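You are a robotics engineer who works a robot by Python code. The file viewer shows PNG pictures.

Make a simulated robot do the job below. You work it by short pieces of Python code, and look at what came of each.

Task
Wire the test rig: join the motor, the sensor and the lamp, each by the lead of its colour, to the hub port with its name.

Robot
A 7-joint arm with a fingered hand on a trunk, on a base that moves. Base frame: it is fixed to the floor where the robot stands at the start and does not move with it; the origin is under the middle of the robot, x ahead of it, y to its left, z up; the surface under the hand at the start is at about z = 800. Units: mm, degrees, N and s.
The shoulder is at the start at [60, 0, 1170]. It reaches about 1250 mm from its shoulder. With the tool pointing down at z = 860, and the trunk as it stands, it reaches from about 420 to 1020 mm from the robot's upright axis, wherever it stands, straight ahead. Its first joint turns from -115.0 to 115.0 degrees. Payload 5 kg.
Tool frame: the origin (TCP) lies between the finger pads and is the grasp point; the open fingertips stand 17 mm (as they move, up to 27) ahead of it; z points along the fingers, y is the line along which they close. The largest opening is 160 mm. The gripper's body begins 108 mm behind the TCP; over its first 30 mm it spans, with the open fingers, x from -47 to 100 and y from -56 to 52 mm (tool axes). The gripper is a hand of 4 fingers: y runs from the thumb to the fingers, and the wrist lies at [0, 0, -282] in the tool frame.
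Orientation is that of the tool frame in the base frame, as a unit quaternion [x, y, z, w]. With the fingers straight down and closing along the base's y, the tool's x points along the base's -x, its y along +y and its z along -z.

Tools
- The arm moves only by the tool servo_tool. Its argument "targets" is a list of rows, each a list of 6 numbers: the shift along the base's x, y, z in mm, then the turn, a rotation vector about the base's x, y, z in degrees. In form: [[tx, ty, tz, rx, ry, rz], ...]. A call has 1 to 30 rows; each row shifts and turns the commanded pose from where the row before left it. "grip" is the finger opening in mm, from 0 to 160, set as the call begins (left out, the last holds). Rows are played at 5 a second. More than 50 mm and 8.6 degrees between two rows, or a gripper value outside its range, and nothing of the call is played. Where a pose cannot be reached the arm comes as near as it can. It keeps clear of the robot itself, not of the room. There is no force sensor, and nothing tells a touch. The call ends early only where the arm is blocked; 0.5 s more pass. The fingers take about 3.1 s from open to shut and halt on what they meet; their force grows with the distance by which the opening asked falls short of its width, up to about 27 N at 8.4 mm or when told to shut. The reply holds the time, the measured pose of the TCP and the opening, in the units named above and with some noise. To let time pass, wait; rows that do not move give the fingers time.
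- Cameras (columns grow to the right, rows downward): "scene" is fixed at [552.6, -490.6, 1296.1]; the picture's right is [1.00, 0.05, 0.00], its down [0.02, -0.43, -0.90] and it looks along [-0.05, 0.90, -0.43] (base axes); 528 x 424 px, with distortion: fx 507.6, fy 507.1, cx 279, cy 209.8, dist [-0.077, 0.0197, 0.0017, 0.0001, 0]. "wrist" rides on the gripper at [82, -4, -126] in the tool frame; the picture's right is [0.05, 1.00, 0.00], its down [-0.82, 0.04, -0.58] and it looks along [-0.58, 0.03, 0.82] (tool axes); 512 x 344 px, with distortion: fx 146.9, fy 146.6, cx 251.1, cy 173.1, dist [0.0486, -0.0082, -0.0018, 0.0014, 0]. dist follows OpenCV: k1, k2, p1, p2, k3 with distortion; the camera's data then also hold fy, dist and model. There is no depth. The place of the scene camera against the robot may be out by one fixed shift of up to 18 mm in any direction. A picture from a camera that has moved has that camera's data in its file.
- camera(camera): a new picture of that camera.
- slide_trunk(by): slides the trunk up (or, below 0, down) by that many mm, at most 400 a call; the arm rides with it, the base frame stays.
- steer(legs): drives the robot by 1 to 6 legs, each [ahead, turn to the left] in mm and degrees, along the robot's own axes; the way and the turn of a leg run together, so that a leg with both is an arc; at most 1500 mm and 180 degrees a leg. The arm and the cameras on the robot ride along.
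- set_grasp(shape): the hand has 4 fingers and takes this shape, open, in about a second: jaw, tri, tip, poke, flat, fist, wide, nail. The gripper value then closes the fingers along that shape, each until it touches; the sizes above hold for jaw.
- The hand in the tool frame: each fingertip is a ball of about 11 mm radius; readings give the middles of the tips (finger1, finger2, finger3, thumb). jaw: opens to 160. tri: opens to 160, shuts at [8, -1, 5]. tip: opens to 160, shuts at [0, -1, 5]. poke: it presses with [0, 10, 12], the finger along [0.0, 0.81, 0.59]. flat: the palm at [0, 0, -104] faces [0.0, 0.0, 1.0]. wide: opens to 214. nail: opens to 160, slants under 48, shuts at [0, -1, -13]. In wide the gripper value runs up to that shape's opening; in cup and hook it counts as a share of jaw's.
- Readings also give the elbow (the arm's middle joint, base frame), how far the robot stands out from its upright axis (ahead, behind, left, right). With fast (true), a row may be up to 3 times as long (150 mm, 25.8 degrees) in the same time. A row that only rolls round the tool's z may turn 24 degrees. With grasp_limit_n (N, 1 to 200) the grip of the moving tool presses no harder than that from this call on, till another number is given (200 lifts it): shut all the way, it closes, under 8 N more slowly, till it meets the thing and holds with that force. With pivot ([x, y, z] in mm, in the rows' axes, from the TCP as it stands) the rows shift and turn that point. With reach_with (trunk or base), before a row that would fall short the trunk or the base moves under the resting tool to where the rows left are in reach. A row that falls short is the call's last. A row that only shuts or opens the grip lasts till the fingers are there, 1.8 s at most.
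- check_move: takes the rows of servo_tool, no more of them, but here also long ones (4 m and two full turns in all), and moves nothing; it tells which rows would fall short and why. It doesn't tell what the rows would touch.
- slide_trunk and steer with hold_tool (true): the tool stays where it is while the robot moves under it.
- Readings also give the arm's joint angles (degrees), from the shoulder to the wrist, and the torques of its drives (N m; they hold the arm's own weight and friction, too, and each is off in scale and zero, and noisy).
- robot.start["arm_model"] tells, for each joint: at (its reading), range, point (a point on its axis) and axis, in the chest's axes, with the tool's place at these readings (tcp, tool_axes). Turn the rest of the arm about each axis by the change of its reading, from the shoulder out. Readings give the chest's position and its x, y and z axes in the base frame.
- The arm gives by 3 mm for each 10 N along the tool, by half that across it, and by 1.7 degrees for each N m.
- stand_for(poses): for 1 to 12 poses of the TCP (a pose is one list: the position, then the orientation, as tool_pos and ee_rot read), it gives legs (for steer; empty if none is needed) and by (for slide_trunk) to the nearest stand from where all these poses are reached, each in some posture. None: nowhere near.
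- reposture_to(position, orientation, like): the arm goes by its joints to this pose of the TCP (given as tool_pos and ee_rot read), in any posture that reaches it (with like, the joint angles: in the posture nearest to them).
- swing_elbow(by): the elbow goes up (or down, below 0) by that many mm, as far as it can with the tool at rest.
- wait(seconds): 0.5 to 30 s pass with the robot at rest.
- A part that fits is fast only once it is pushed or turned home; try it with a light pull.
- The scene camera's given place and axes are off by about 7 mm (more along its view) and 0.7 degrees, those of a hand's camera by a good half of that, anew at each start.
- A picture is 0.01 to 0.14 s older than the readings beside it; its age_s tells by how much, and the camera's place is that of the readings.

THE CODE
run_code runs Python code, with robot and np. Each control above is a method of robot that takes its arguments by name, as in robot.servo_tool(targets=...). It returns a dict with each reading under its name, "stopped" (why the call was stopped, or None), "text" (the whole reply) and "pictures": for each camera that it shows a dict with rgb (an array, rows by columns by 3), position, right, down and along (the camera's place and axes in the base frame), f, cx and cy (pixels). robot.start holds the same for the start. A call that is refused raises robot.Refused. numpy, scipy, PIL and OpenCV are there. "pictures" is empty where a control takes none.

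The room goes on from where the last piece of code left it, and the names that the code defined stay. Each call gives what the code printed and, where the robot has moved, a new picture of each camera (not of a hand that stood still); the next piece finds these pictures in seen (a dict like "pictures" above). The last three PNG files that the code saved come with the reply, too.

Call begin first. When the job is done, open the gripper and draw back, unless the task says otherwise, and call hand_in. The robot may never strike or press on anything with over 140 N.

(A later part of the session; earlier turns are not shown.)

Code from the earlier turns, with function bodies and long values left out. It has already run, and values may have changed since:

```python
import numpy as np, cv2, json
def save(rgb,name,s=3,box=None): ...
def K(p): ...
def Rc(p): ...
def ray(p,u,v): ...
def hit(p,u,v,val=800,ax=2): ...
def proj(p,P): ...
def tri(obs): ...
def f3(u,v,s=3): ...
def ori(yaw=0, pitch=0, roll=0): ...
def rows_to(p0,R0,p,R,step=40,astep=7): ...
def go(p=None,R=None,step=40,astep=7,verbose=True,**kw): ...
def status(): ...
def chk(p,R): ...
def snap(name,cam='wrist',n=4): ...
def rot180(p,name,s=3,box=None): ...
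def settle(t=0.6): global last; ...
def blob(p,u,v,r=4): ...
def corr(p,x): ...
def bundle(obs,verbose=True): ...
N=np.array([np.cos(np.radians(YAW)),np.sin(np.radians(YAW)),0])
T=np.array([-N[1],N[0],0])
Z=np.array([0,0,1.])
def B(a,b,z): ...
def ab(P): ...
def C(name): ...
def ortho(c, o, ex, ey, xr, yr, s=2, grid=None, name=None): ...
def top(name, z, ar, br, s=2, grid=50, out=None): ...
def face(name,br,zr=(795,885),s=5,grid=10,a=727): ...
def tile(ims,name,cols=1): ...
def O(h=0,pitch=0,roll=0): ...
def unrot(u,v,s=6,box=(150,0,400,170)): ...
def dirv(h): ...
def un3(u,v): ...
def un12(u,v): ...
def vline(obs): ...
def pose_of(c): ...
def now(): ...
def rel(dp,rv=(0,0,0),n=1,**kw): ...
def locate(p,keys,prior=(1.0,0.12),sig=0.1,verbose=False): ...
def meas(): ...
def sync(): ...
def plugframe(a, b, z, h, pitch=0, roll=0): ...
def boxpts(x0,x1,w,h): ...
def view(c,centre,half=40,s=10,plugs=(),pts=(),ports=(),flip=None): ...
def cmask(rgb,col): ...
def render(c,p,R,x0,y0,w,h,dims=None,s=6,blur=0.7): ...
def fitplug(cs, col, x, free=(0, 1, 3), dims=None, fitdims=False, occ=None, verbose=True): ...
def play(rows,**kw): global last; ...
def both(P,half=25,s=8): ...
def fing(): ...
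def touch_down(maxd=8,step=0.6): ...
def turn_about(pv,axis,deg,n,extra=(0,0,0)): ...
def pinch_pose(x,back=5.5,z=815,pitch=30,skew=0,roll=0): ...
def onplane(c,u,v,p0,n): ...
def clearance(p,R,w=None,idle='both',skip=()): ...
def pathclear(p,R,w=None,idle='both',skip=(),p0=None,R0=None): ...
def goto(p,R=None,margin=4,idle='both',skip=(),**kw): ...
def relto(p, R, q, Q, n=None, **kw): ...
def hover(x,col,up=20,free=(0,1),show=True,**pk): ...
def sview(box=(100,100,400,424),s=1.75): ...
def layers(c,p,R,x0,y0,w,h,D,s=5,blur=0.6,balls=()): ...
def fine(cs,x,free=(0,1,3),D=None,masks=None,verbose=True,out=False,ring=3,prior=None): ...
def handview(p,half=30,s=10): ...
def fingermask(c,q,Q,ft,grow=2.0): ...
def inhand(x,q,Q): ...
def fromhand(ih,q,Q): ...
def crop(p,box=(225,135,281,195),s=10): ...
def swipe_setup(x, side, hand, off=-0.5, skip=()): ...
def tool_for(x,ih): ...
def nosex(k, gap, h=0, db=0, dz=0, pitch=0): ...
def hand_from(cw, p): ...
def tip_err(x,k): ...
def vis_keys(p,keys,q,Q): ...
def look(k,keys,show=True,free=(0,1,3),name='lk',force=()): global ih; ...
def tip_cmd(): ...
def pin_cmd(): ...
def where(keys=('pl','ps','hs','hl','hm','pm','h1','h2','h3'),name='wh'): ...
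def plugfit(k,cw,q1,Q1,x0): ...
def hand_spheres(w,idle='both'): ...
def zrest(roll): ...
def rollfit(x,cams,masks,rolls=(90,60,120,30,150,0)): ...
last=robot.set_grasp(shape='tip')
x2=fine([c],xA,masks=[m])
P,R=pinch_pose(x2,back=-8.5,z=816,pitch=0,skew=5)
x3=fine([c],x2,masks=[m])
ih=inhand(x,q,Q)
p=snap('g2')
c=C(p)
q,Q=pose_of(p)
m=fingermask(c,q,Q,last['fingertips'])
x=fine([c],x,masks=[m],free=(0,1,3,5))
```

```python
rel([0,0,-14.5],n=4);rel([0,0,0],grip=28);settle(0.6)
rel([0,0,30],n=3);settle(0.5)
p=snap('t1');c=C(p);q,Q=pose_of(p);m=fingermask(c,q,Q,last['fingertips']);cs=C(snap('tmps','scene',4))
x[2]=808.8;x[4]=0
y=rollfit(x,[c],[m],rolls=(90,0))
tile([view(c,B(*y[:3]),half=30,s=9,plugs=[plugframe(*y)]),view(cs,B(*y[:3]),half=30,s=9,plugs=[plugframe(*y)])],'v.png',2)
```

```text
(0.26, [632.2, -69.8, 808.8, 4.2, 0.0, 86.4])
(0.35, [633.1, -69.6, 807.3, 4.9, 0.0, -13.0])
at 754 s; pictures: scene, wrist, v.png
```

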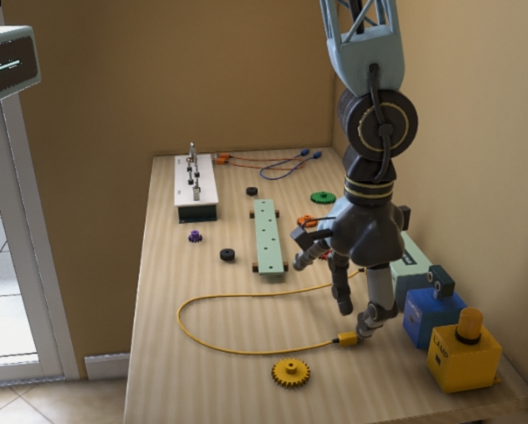

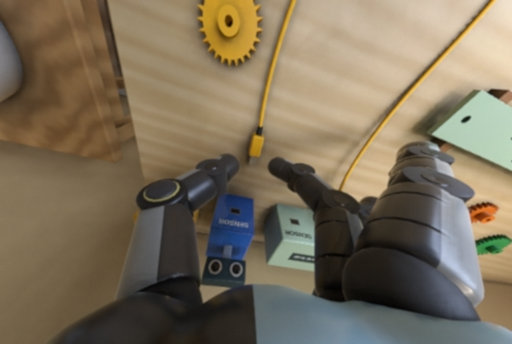

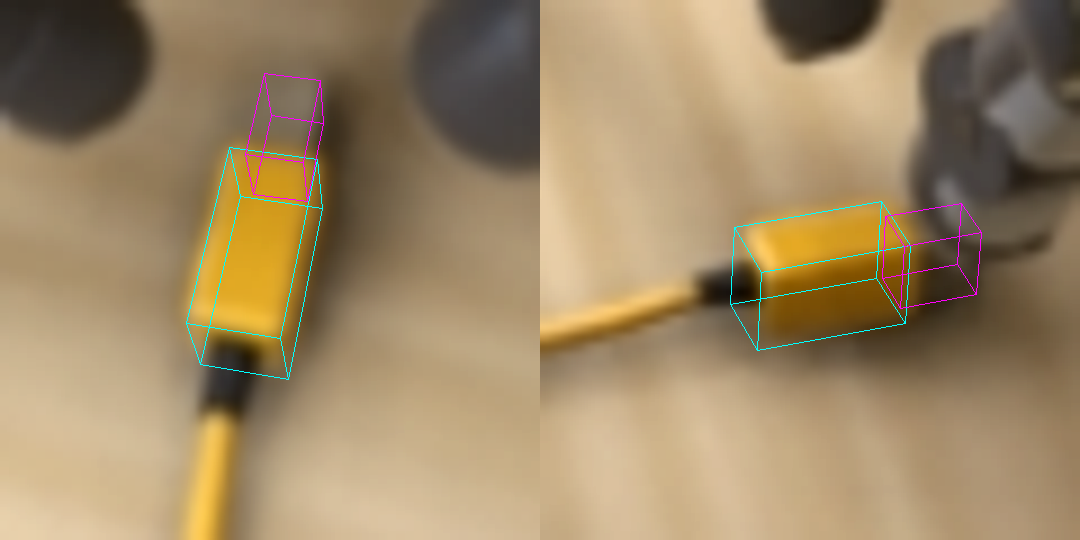

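```python
xA=y.copy();xA[5]=90
P,R,l=swipe_setup(xA,+1,-1,off=-1.5);print(ab(P),clearance(P,R,w=160,idle='out')[:4])
goto(B(560,-65,900),O(-40),it=0,idle='out')
rel([0,0,0],grip=160,grasp_limit_n=200)
goto(P+50*Z,R,it=0,idle='out');settle(0.8);print(last['fingertips'])
goto(P+8*Z,R,it=0,idle='out');settle(0.5)
p=snap('t1');c=C(p);q,Q=pose_of(p);cs=C(snap('tmps','scene',4))
x2=fine([c],xA,masks=[fingermask(c,q,Q,last['fingertips'])])
tile([view(c,B(*x2[:3]),half=30,s=9,plugs=[plugframe(*x2)]),view(cs,B(*x2[:3]),half=30,s=9,plugs=[plugframe(*x2)])],'v.png',2)
```

```text
[542.1 -77.9 830.5] [(12.5, 'table', 'thumb'), (46.6, 'sensor', 'idleO'), (55.0, 'lamp', 'idleO'), (57.9, 'ygear', 'thumb')]
at [562.2 -63.  902.4] err [2.2 2.  2.4] [ 0.1 -0.4  0.3] w 28.0 q [-12.5, 46.9, -5.7, 124.7, 27.5, 9.2, -82.0] t 756.4
at [542.9 -79.  878.3] err [ 0.8 -1.1 -2.2] [-0.2  0.1 -0.2] w 159.9 q [-13.0, 49.7, -8.3, 125.7, 51.2, 7.9, -60.4] t 760.6
[[30.0, 125.5, -14.6], [0.0, 91.5, 6.0], [-30.0, 124.0, -14.0], [-0.2, -93.4, 3.9]]
at [541.1 -78.2 838.5] err [-0.9 -0.3 -0. ] [-0.3  0.1 -0.3] w 159.9 q [-8.8, 54.4, -3.4, 123.9, 51.3, 3.2, -61.4] t 762.3
fine [632.8 -70.  808.8   4.3   0.   90.   25.   15.   12.   12.5  12.    8.    9.5] cost/px 0.24
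at 763 s; pictures: scene, wrist, v.png
```

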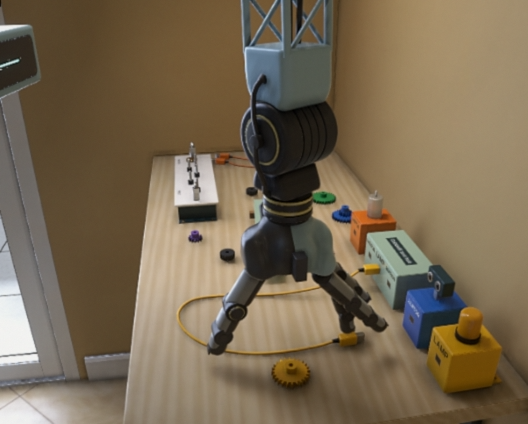

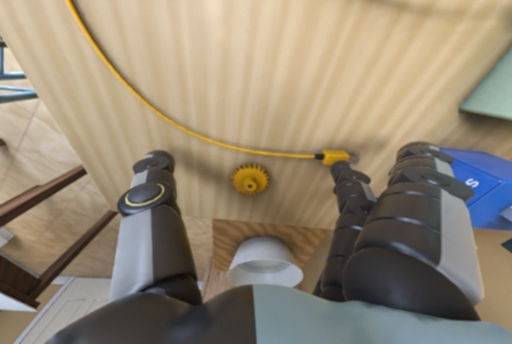

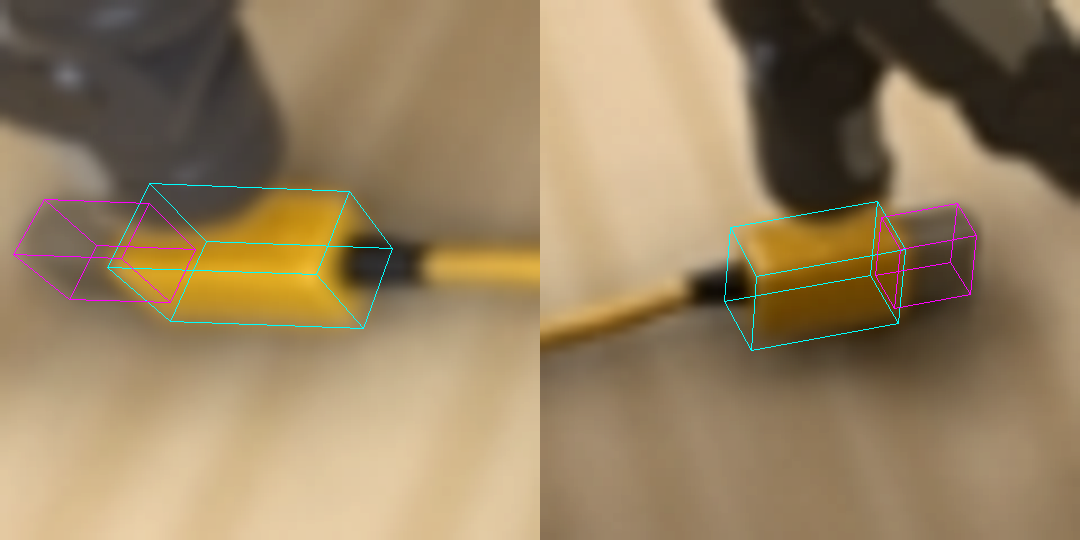

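```python
P,R,l=swipe_setup(x2,+1,-1,off=-0.5)
relto(P+2.5*Z,R,q,Q);settle(0.5)
touch_down(7,0.7)
def rw(v): return list(v)+[0,0,0]
play([rw(-1.5*Z),rw(l*7),rw(l*7-1*Z),rw(l*7-2.2*Z),rw(l*5-3*Z)]);print(fing(),ab(meas()[0]))
im=both(B(*x2[:3])+l*10,half=30,s=8)
rel(l*3+25*Z,n=2);settle(0.5)
im+=both(B(*x2[:3])+l*10,half=30,s=8)
tile(im,'v.png',2)
```

```text
[543.  -75.9 832.3] (159.9, (0.0, 91.5, 6.0), (-0.2, -93.4, 3.9)) [-1.04, 0.06, -0.03, -0.05]
   [542.7 -76.2 830.2] (159.9, (0.0, 91.5, 6.0), (-0.2, -93.4, 3.9)) [-0.84, 0.01, -0.02, -0.38]
   [542.7 -77.9 830.2] (159.9, (0.0, 91.5, 6.0), (-0.2, -93.4, 3.9)) [-0.27, -0.02, -0.15, -0.24]
   [541.6 -77.7 830.2] (159.9, (0.0, 91.5, 6.0), (-0.2, -93.4, 3.9)) [-1.72, 0.05, -0.29, -0.09]
   [542.1 -77.1 828.9] (159.9, (0.0, 91.5, 6.0), (-0.2, -93.4, 3.9)) [-1.53, 0.0, 0.05, -0.13]
   [543.  -76.6 829.2] (159.1, (0.0, 91.5, 6.0), (-0.2, -93.4, 3.9)) [-0.99, 0.05, 0.22, -0.09]
(160.1, (0.3, 86.8, 7.3), (-0.2, -93.4, 3.9)) [542.1 -50.  820.4]
at 770 s; pictures: scene, wrist, v.png
```

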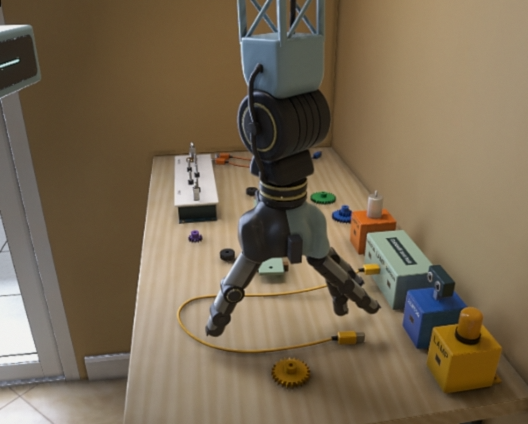

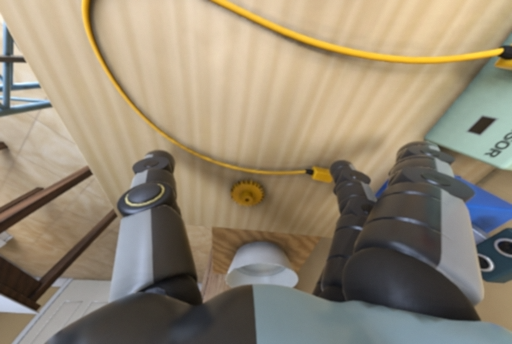

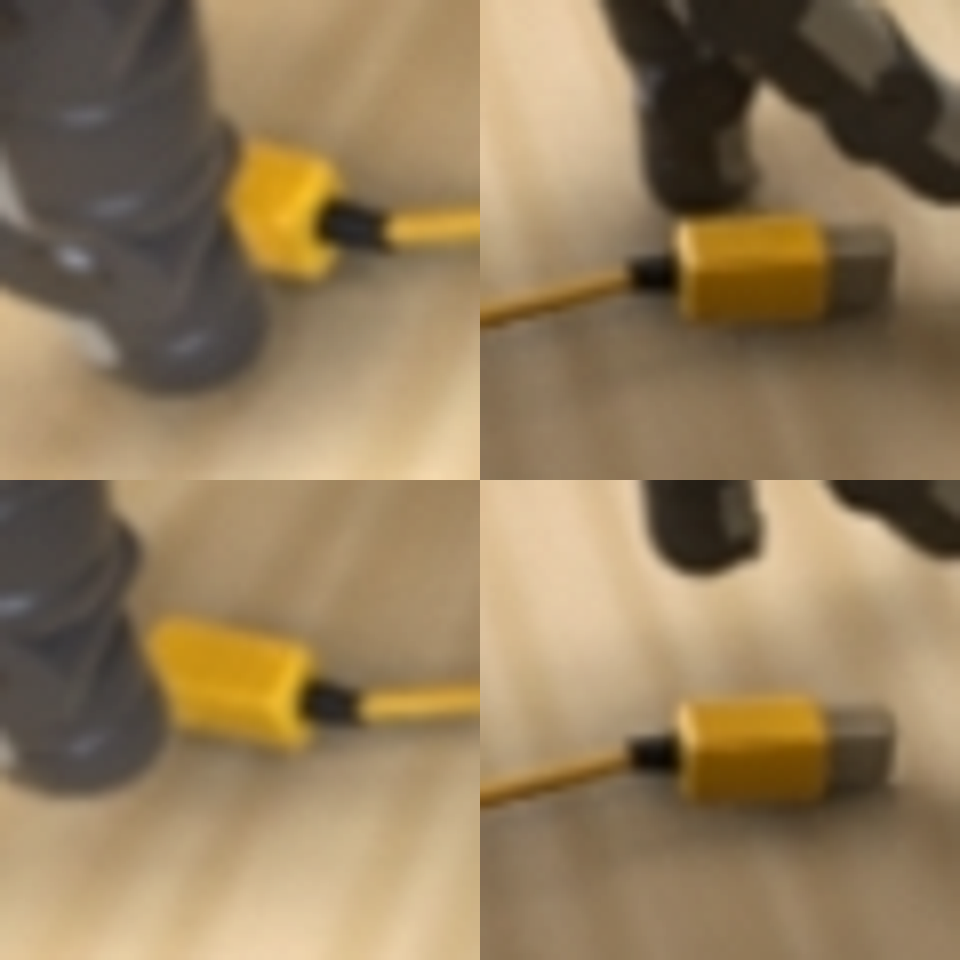

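```python
rel(-l*25+5*Z,n=2);settle(0.5)
p=snap('t1');c=C(p);q,Q=pose_of(p);cs=C(snap('tmps','scene',4));m=fingermask(c,q,Q,last['fingertips'])
y=x2.copy();y[3]=-8;y[1]+=3
y=rollfit(y,[c,cs],[m,None],rolls=(90,70,50,30,0,130))
tile([view(c,B(*y[:3]),half=25,s=10,plugs=[plugframe(*y)]),view(cs,B(*y[:3]),half=25,s=10,plugs=[plugframe(*y)]),view(c,B(*y[:3]),half=25,s=10),view(cs,B(*y[:3]),half=25,s=10)],'v.png',2)
```

```text
(0.32, [632.9, -67.5, 808.8, -7.1, 0.0, 89.3])
(0.36, [632.9, -67.5, 807.3, -5.3, 0.0, -17.1])
(0.41, [631.6, -67.5, 810.2, -7.5, 0.0, -12.8])
(0.44, [632.3, -67.7, 810.4, -8.2, 0.0, 93.6])
at 772 s; pictures: scene, wrist, v.png
```

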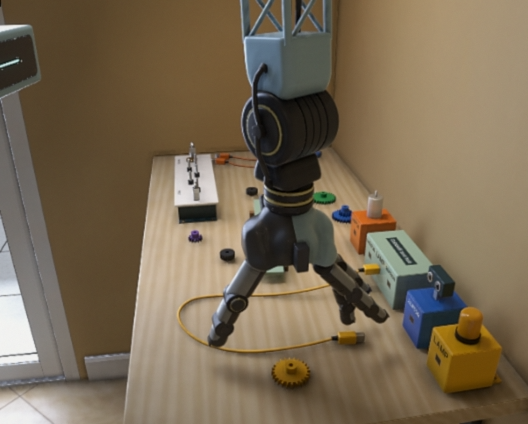

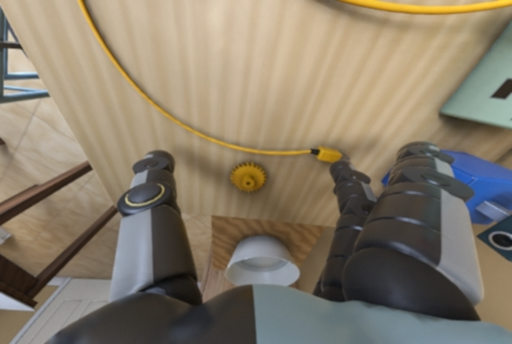

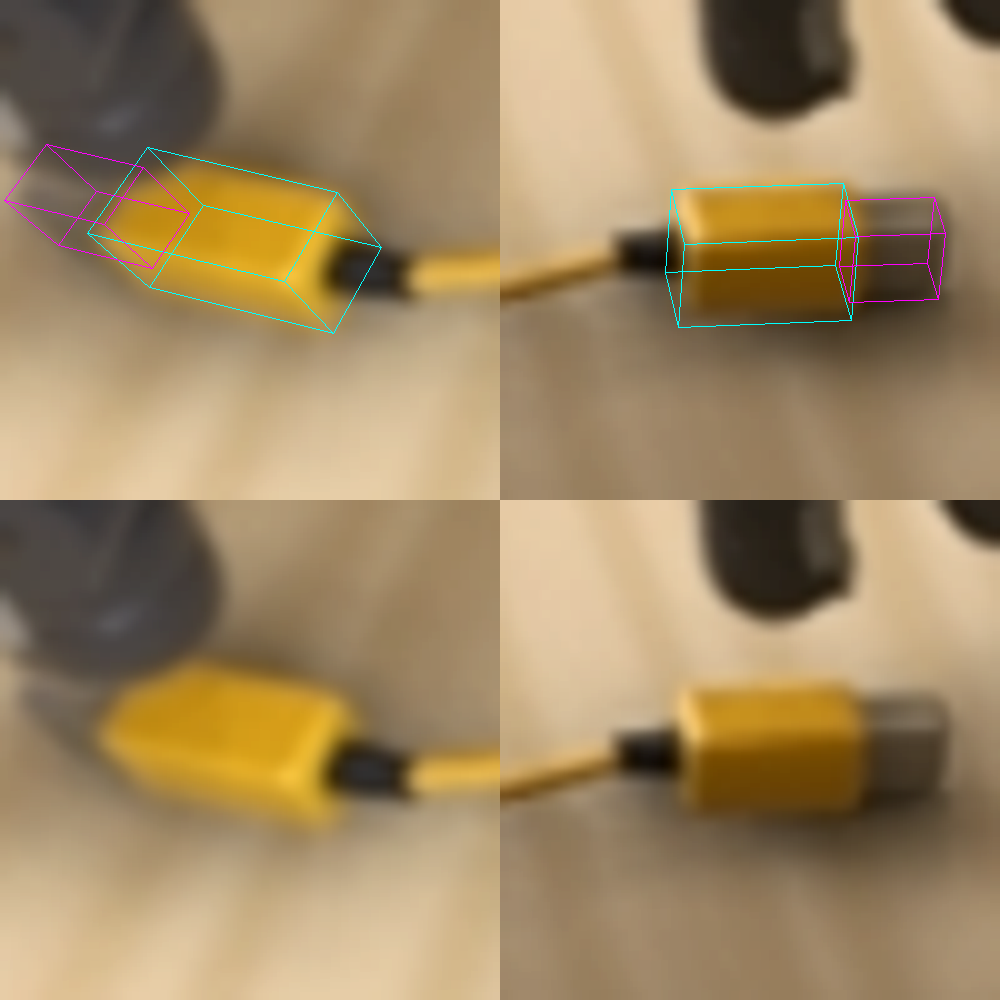

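```python
def swipe(x,side,hand,off=1.5,path=((0,-1.0),(6,0.3),(6,-1.3),(5,-2.2),(6,0),(6,4)),fwd=1.0,touch=True,zt=None):
    P,R,l=swipe_setup(x,side,hand,off=off);P=P+dirv(x[3])*fwd
    goto(P+12*Z,R,it=0,idle='out');settle(0.5)
    p=snap('t1');c=C(p);q,Q=pose_of(p)
    x2=fine([c],x,masks=[fingermask(c,q,Q,last['fingertips'])])
    P,R,l=swipe_setup(x2,side,hand,off=off);P=P+dirv(x2[3])*fwd
    relto(P+2*Z,R,q,Q);settle(0.5)
    f0=last['width'];d=0
    while d<7:
        rel([0,0,-0.7]);d+=0.7
        if abs(last['width']-f0)>0.15: break
    print('touch after',d,ab(meas()[0]+meas()[1].apply(last['fingertips'][1])),fing())
    play([rw(l*a+b*Z) for a,b in path]);print(fing(),ab(meas()[0]))
    return x2,l
y[5]=90;y[2]=808.8
x2,l=swipe(y,-1,-1)
im=both(B(*x2[:3])+l*10,half=30,s=8)
rel(25*Z,n=2);rel(-l*25,n=2);settle(0.5)
im+=both(B(*x2[:3])+l*10,half=30,s=8)
tile(im,'v.png',2)
```

```text
at [545.4 -58.4 840.1] err [ 1.5 -0.4 -2.4] [-0.2 -0.2 -0.1] w 159.6 q [-11.2, 54.1, -3.5, 124.0, 55.8, 3.2, -52.5] t 772.4
fine [632.7 -65.6 808.8  -6.    0.   90.   25.   15.   12.   12.5  12.    8.    9.5] cost/px 0.27
touch after 4.9 [631.2 -64.7 824.1] (160.0, (0.5, 90.5, 5.6), (-0.2, -93.4, 3.9))
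(159.5, (-0.6, 88.9, 6.3), (-0.2, -93.4, 3.9)) [538.6 -84.5 828.7]
at 781 s; pictures: scene, wrist, v.png
```

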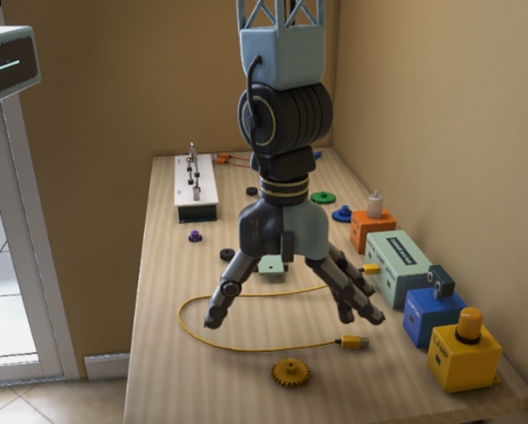

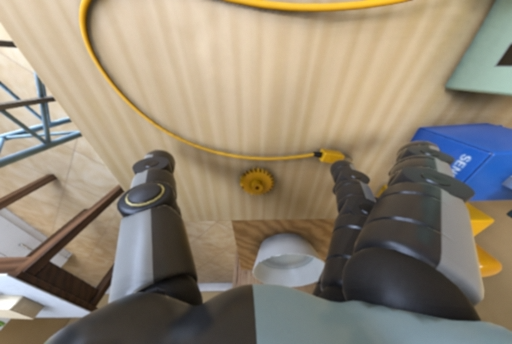

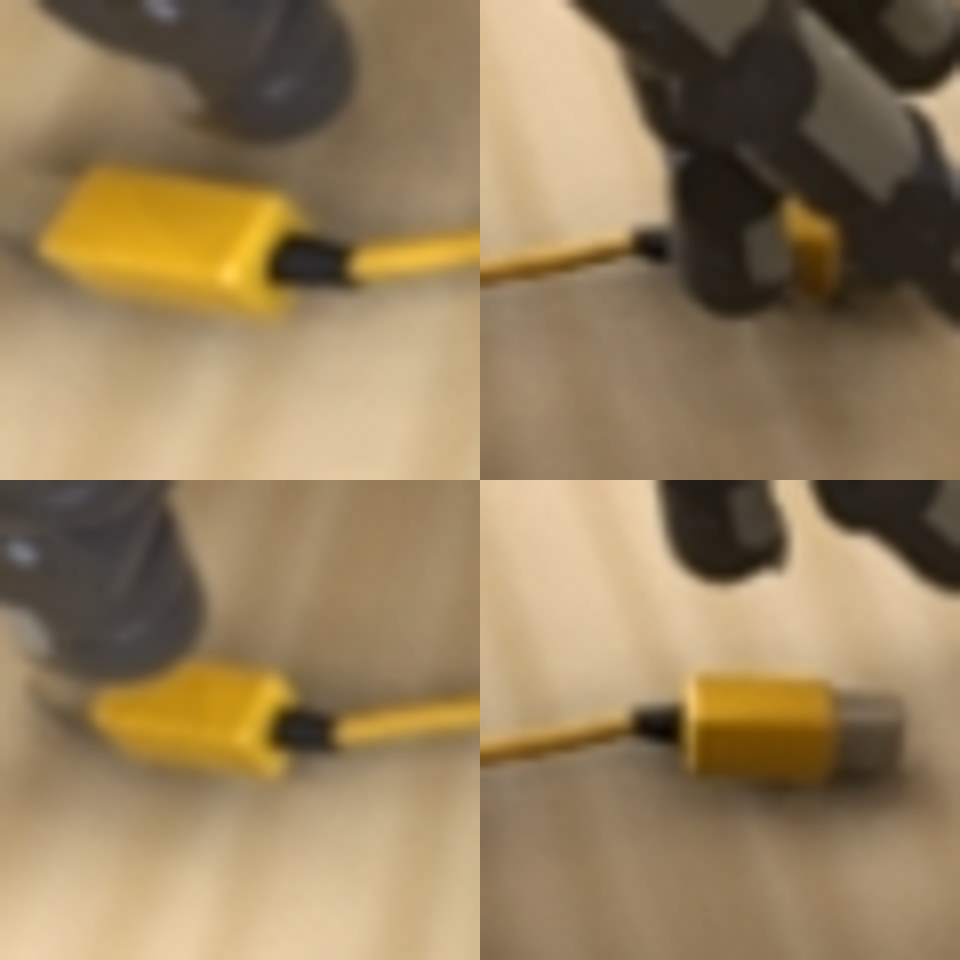

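```python
rel([0,0,0],grip=70);settle(0.8)
goto(B(625,-90,870),O(-10,0,-6),it=0,idle='out');settle(0.5)
p=snap('t1');c=C(p);q,Q=pose_of(p);m=fingermask(c,q,Q,last['fingertips'])
y=x2.copy();y[1]-=7;y[3]=-10;y=fitplug([c],'yellow',y);y=rollfit(y,[c],[m],rolls=(90,0));y[5]=90;y[2]=808.8
print(last['fingertips'])
def arc_start(x,side,digit,R,gap=3,z=814.2,fwd=0):
    # side +1: push toward the plug's left
    l=dirv(x[3]+90)*side;r=11 if digit==1 else 13
    return B(x[0],x[1],z)+dirv(x[3])*fwd-l*(6+r+gap)-R.apply(last['fingertips'][digit]),l
R=O(y[3],0,-6);P,l=arc_start(y,-1,1,R);print(ab(P),clearance(P,R,idle='out')[:3])
goto(P+22*Z,R,it=0,idle='out');settle(0.5)
p=snap('t1');c=C(p);q,Q=pose_of(p);m=fingermask(c,q,Q,last['fingertips']);y=fine([c],y,masks=[m])
P,l=arc_start(y,-1,1,R);relto(P+1*Z,R,q,Q);settle(0.5)
p=snap('t2');c=C(p);q,Q=pose_of(p);m=fingermask(c,q,Q,last['fingertips']);y=fine([c],y,masks=[m])
print('ball',ab(q+Q.apply(last['fingertips'][1])),'to go',ab(arc_start(y,-1,1,Q)[0]-q))
tile(both(B(*y[:3]),half=30,s=9),'v.png',2)
```

```text
at [627.3 -90.1 869.7] err [ 2.3 -0.1 -0.3] [0.3 0.4 0.2] w 70.2 q [-17.7, 53.8, -11.3, 113.1, 13.5, 15.1, -95.5] t 787.9
fit [636.6 -77.6 808.8 -15.5   0.   90.   25.   15.   12. ] cost 4.36
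(0.22, [635.6, -77.3, 808.8, -12.7, 0.0, 86.2])
(0.32, [636.8, -76.9, 807.3, -11.0, 0.0, -1.7])
[[30.0, 125.5, -14.6], [-0.7, 44.6, 6.2], [-29.9, 121.7, -13.4], [0.7, -48.1, 3.8]]
[ 629.7 -100.3  825. ] [(2.3, 'table', 'finger'), (26.0, 'p_hl', 'idleO'), (28.9, 'hub', 'idleO')]
at [ 630.6 -100.8  845.1] err [ 0.9 -0.6 -2. ] [-0.1 -0.3  0.1] w 70.2 q [-16.9, 56.9, -11.4, 111.3, 14.3, 13.7, -93.9] t 789.1
fine [636.  -76.9 808.8 -12.6   0.   90.   25.   15.   12.   12.5  12.    8.    9.5] cost/px 0.33
fine [636.1 -76.6 808.8 -12.5   0.   90.   25.   15.   12.   12.5  12.    8.    9.5] cost/px 0.36
ball [638.2 -56.2 817.4] to go [ 2.2 -0.9 -3.2]
at 791 s; pictures: scene, wrist, v.png
```

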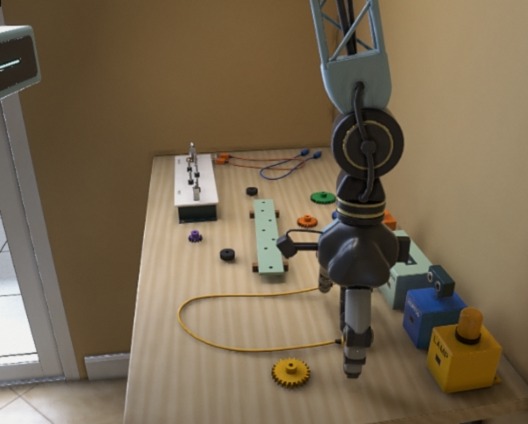

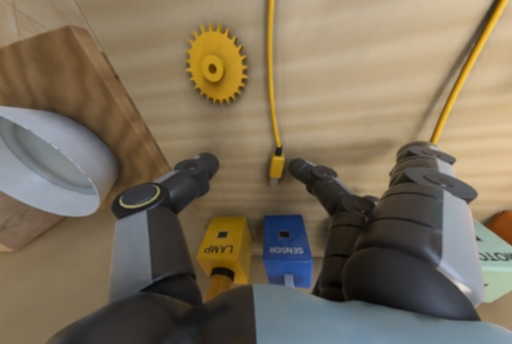

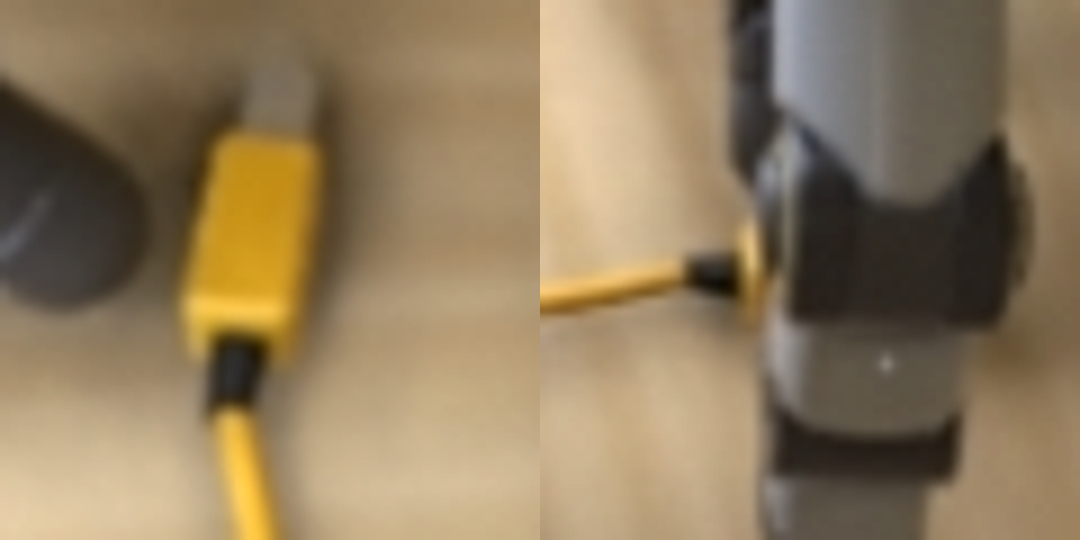

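```python
rel(arc_start(y,-1,1,Q)[0]-q-0.5*Z,n=2)
rel(l*4,n=2)
def arcpt(ph,s=13,d=22): 
    r=np.radians(ph);return np.array([-d*np.cos(r)+s*np.sin(r),d*np.sin(r)+s*np.cos(r)])
def arc(l,p0,p1,step=7.5):
    phs=np.linspace(p0,p1,int(round((p1-p0)/step))+1);rows=[]
    for u,v in zip(phs[:-1],phs[1:]):
        d=arcpt(v)-arcpt(u);rows.append(rw(l*d[0]+Z*d[1]))
    return play(rows)
def peek(P,half=22,s=8):
    p=snap('tmp',n=2);q,Q=pose_of(p);print('ball',ab(q+Q.apply(last['fingertips'][1])));return view(C(p),P,half=half,s=s)
ims=[peek(B(*y[:3]))]
for p0,p1 in((0,22),(22,45),(45,67)):
    arc(l,p0,p1);ims.append(peek(B(*y[:3])))
tile(ims,'v.png',4)
```

```text
ball [639.2 -60.6 813.2]
ball [637.6 -66.1 821. ]
ball [637.1 -72.1 825.5]
ball [633.8 -83.3 826.2]
at 796 s; pictures: scene, wrist, v.png
```

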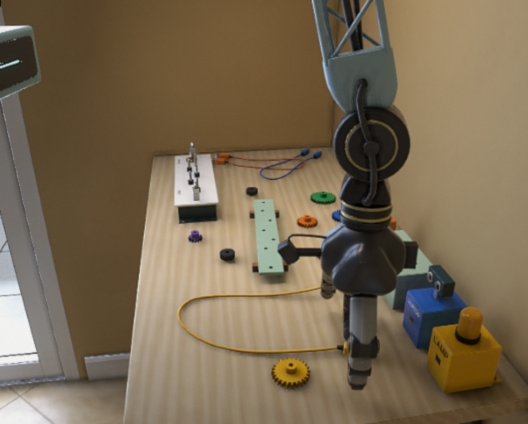

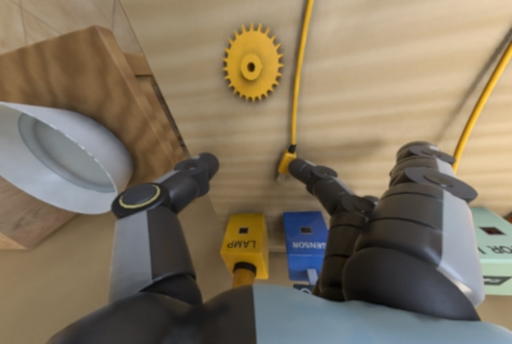

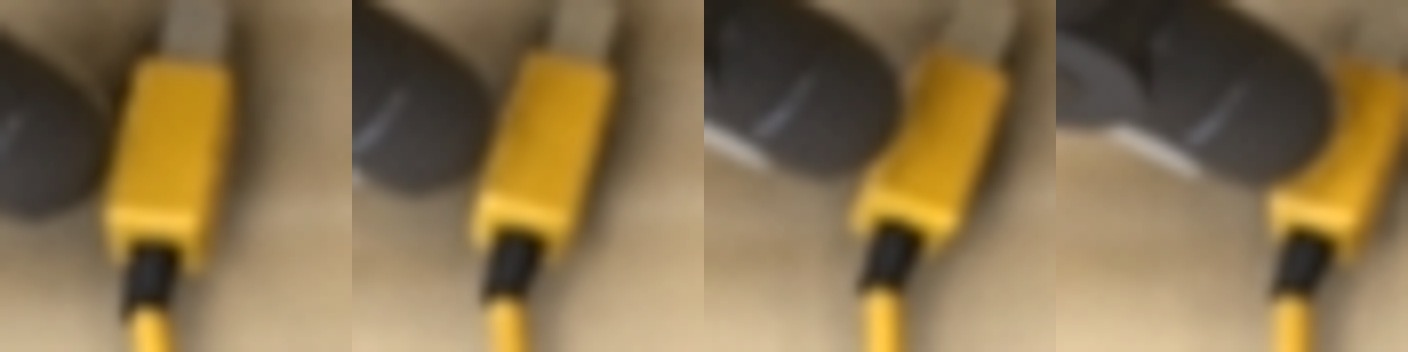

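```python
rel(20*Z,n=2);rel(-35*N+12*T,n=3);settle(0.5)
p=snap('t1');c=C(p);q,Q=pose_of(p);m=fingermask(c,q,Q,last['fingertips'])
y[1]-=14;y[3]=-20;y=fitplug([c],'yellow',y);y=rollfit(y,[c],[m],rolls=(90,0))
tile([top('t1',804,(500,670),(-150,-30),s=5,grid=10),view(C(snap('tmps','scene',2)),B(*y[:3]),half=35,s=8)],'v.png',2)
```

```text
fit [632.7 -92.1 808.8 -21.8   0.   90.   25.   15.   12. ] cost 5.23
(0.18, [633.3, -92.2, 808.8, -21.4, 0.0, 90.2])
(0.23, [634.5, -91.9, 807.3, -19.8, 0.0, -6.8])
at 798 s; pictures: scene, wrist, v.png
```

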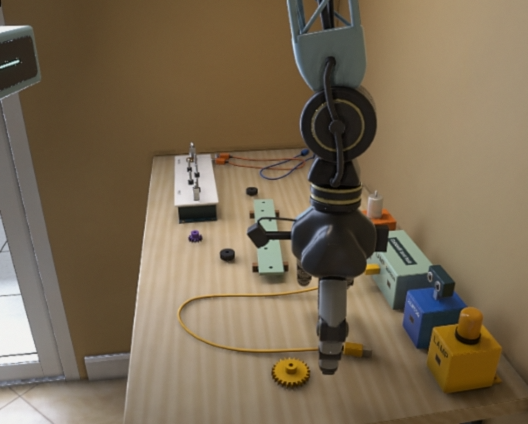

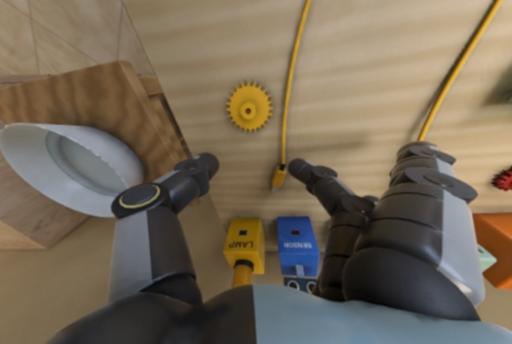

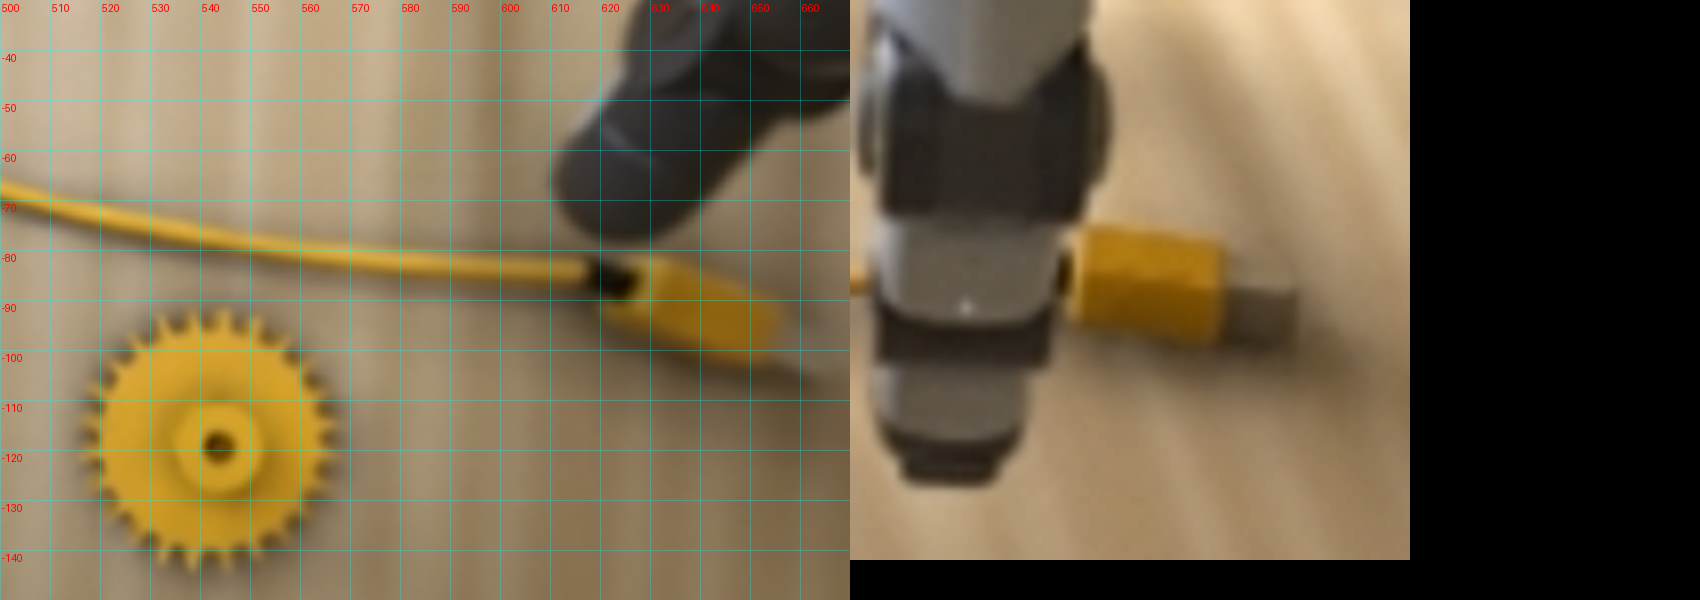

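```python
R=O(-3,0,-6);ball=B(583,-84.8,822);P=ball-R.apply(last['fingertips'][1]);print(clearance(P-7*Z,R,idle='out')[:3])
sync();relto(P+8*Z,R,q,Q);relto(P,R,P+8*Z,R);settle(0.5)
p=snap('tmp',n=2);q,Q=pose_of(p);b0=ab(q+Q.apply(last['fingertips'][1]));print(b0)
rel(B(583,-84.8,815.3)-B(*b0),n=4)
ims=[peek(B(612,-87,808),half=30,s=7)];print(fing())
l=dirv(87)
for i in range(2):
    rel(l*6,n=2);ims.append(peek(B(612,-87,808),half=30,s=7));print(fing())
tile(ims,'v.png',3)
```

```text
[(3.4, 'table', 'finger'), (14.0, 'ygear', 'finger'), (83.9, 'p_hl', 'idleO')]
[583.  -85.3 821.8]
ball [583.2 -85.1 815.6]
(70.5, (-0.2, 46.2, 6.3), (0.7, -48.1, 3.8))
ball [583.7 -78.5 816.7]
(70.5, (-0.2, 46.2, 6.3), (0.7, -48.1, 3.8))
ball [583.7 -73.2 815.7]
(70.5, (-0.2, 46.2, 6.3), (0.7, -48.1, 3.8))
at 803 s; pictures: scene, wrist, v.png
```

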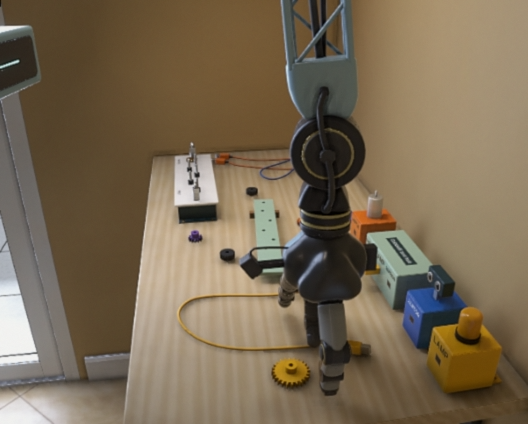

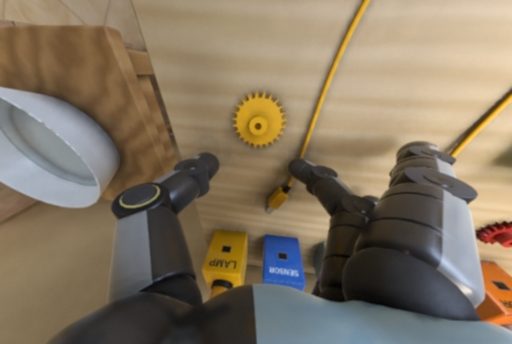

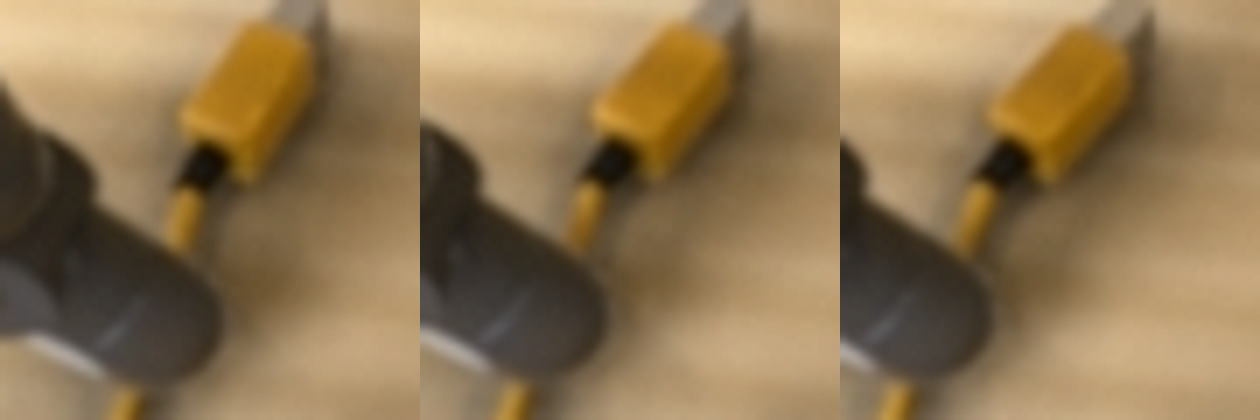

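```python
rel(14*Z,n=2);settle(0.5)
p=snap('t1');c=C(p);q,Q=pose_of(p)
im=top('t1',804.5,(540,670),(-120,-40),s=6,grid=10)
print(ab(q+Q.apply(last['fingertips'][1])))
tile([im,view(C(snap('tmps','scene',2)),B(600,-80,808),half=35,s=7)],'v.png',2)
```

```text
[582.8 -71.6 829.1]
at 804 s; pictures: scene, wrist, v.png
```

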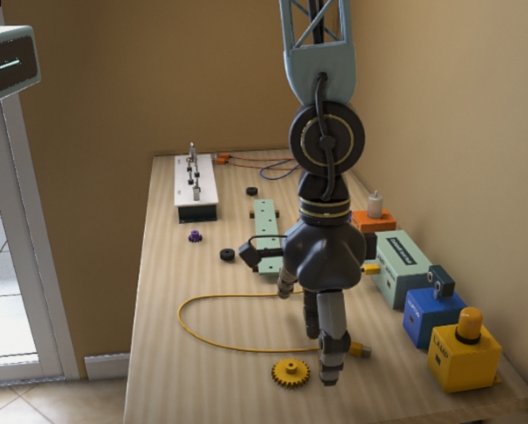

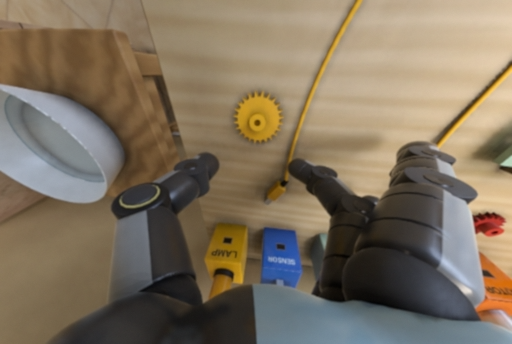

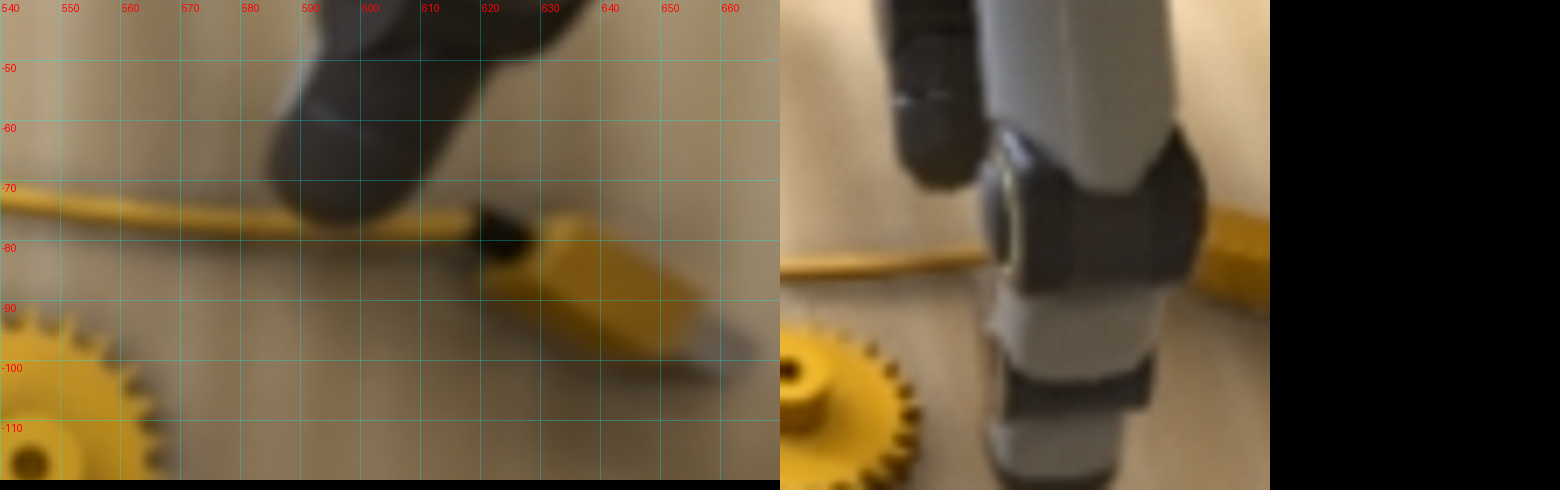

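```python
b0=ab(q+Q.apply(last['fingertips'][1]))
rel(B(592,-79.5,829)-B(*b0),n=2);rel(-14.6*Z,n=4)
ims=[peek(B(615,-80,808),half=30,s=6)];print(fing())
for i in range(3):
    rel(l*7,n=1);ims.append(peek(B(615,-80,808),half=30,s=6));print(fing())
tile(ims,'v.png',4)
```

```text
ball [592.  -79.9 813.7]
(70.4, (-0.2, 46.2, 6.3), (0.7, -48.1, 3.8))
ball [592.9 -73.1 816. ]
(70.3, (-0.2, 46.2, 6.3), (0.7, -48.1, 3.8))
ball [593.8 -68.2 816.8]
(70.3, (-0.2, 46.2, 6.3), (0.7, -48.1, 3.8))
ball [594.3 -61.1 815.6]
(70.4, (-0.2, 46.2, 6.3), (0.7, -48.1, 3.8))
at 808 s; pictures: scene, wrist, v.png
```

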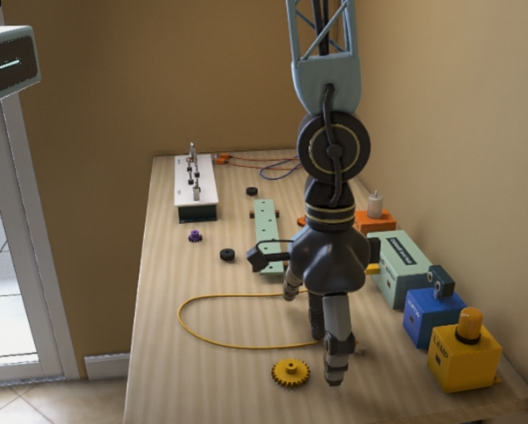

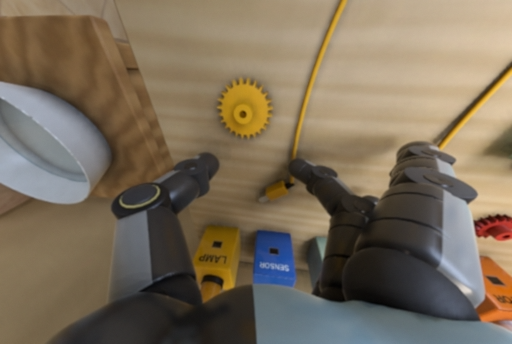

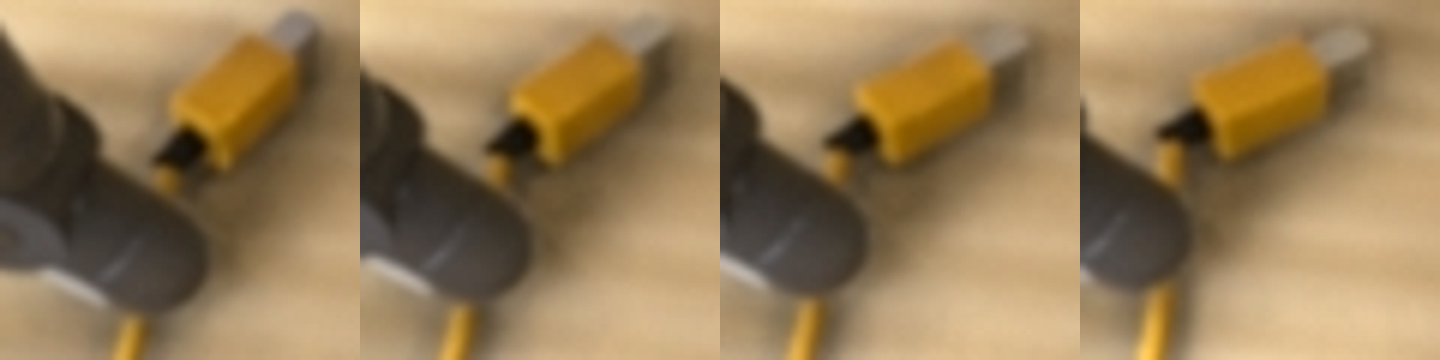

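```python
rel(22*Z,n=2);rel(20*N+5*T,n=2);settle(0.5)
def measure(y,col='yellow',rolls=(90,0),coarse=True,name='t1'):
    p=snap(name);c=C(p);q,Q=pose_of(p);m=fingermask(c,q,Q,last['fingertips'])
    if coarse: y=fitplug([c],col,y,verbose=False)
    y=rollfit(y,[c],[m],rolls=rolls);return y,c,q,Q
y[1]+=6;y[3]=-55;y,c,q,Q=measure(y)
tile([view(c,B(*y[:3]),half=30,s=8,plugs=[plugframe(*y)])],'v.png',1)
```

```text
(0.16, [633.0, -77.5, 808.8, -52.7, 0.0, 101.2])
(0.25, [634.0, -77.7, 807.3, -52.9, 0.0, 1.9])
at 810 s; pictures: scene, wrist, v.png
```

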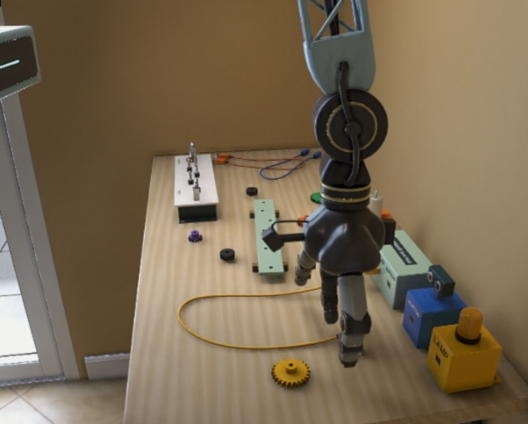

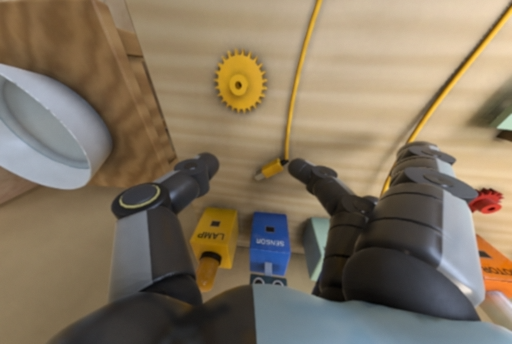

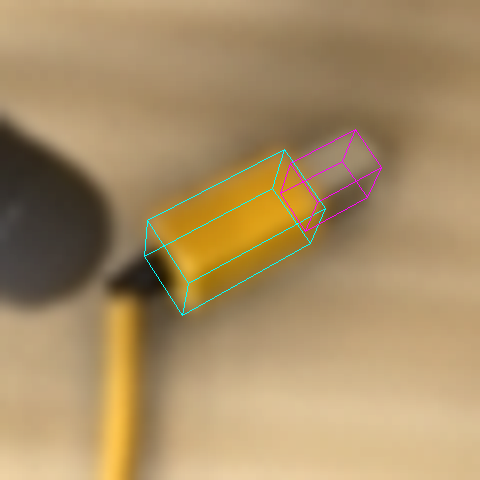

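```python
def ballto(target,q,Q,digit=1,n=3,**kw):
    return rel(np.array(target)-(q+Q.apply(last['fingertips'][digit])),n=n,**kw)
y[5]=90;y[2]=808.8
st=B(y[0],y[1],814)-dirv(y[3])*11+dirv(y[3]+90)*21;print(ab(st))
ballto(st+22*Z,q,Q);rel(-22*Z,n=3)
rel(dirv(-135)*12,n=3);rel(dirv(-112)*11,n=3)
rel(dirv(75)*4+22*Z,n=3);settle(0.5)
y[3]=-15;y[1]-=7;y[0]-=3;y,c,q,Q=measure(y)
tile([view(c,B(*y[:3]),half=30,s=8,plugs=[plugframe(*y)])],'v.png',1)
```

```text
[643. -56. 814.]
(0.29, [631.0, -95.7, 808.8, -24.5, 0.0, 91.7])
(0.41, [631.8, -96.0, 807.3, -24.6, 0.0, -12.2])
at 816 s; pictures: scene, wrist, v.png
```

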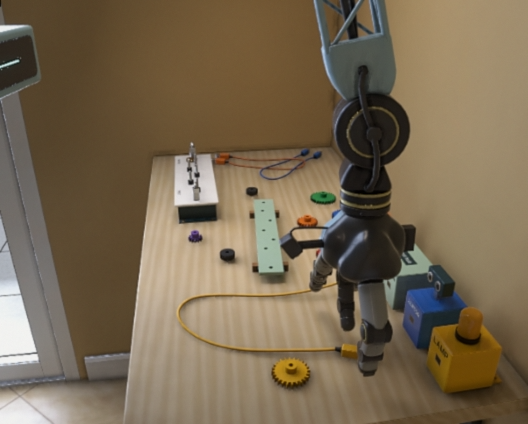

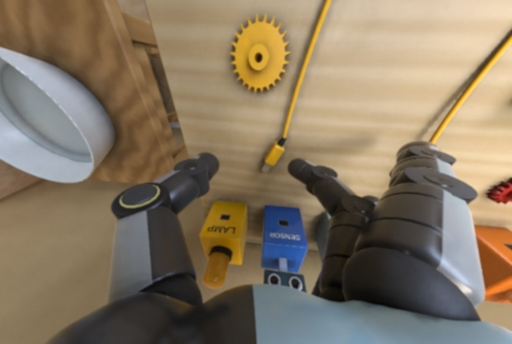

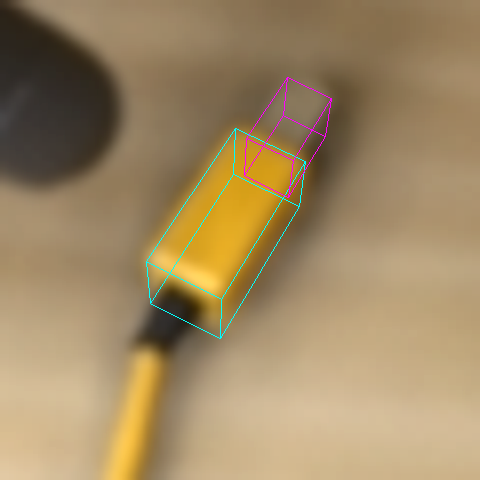

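```python
y[5]=90;y[2]=808.8;l=dirv(y[3]+90)
st=B(y[0],y[1],826.2)+l*3.3
ballto(st+5*Z,q,Q);settle(0.5)
p=snap('t2');c=C(p);q,Q=pose_of(p);m=fingermask(c,q,Q,last['fingertips']);y2=fine([c],y,masks=[m],free=(0,1))
st=B(y2[0],y2[1],826.2)+l*3.3;print(ab(st-(q+Q.apply(last['fingertips'][1]))))
ballto(st,q,Q)
ctr=B(*y[:3])+l*6
ims=[peek(ctr,half=25,s=7)]
for d in ((5.5,0.4),(5,-0.6),(5,-2.0)):
    rel(l*d[0]+Z*d[1],n=1);ims.append(peek(ctr,half=25,s=7))
tile(ims,'v.png',4)
```

```text
fine [631.2 -96.3 808.8 -24.5   0.   90.   25.   15.   12.   12.5  12.    8.    9.5] cost/px 0.31
[ 2.3 -0.4 -3.2]
ball [631.3 -96.6 827.8]
ball [635.2 -90.6 828.6]
ball [637.2 -86.3 828.1]
ball [639.2 -82.6 825.8]
at 820 s; pictures: scene, wrist, v.png
```

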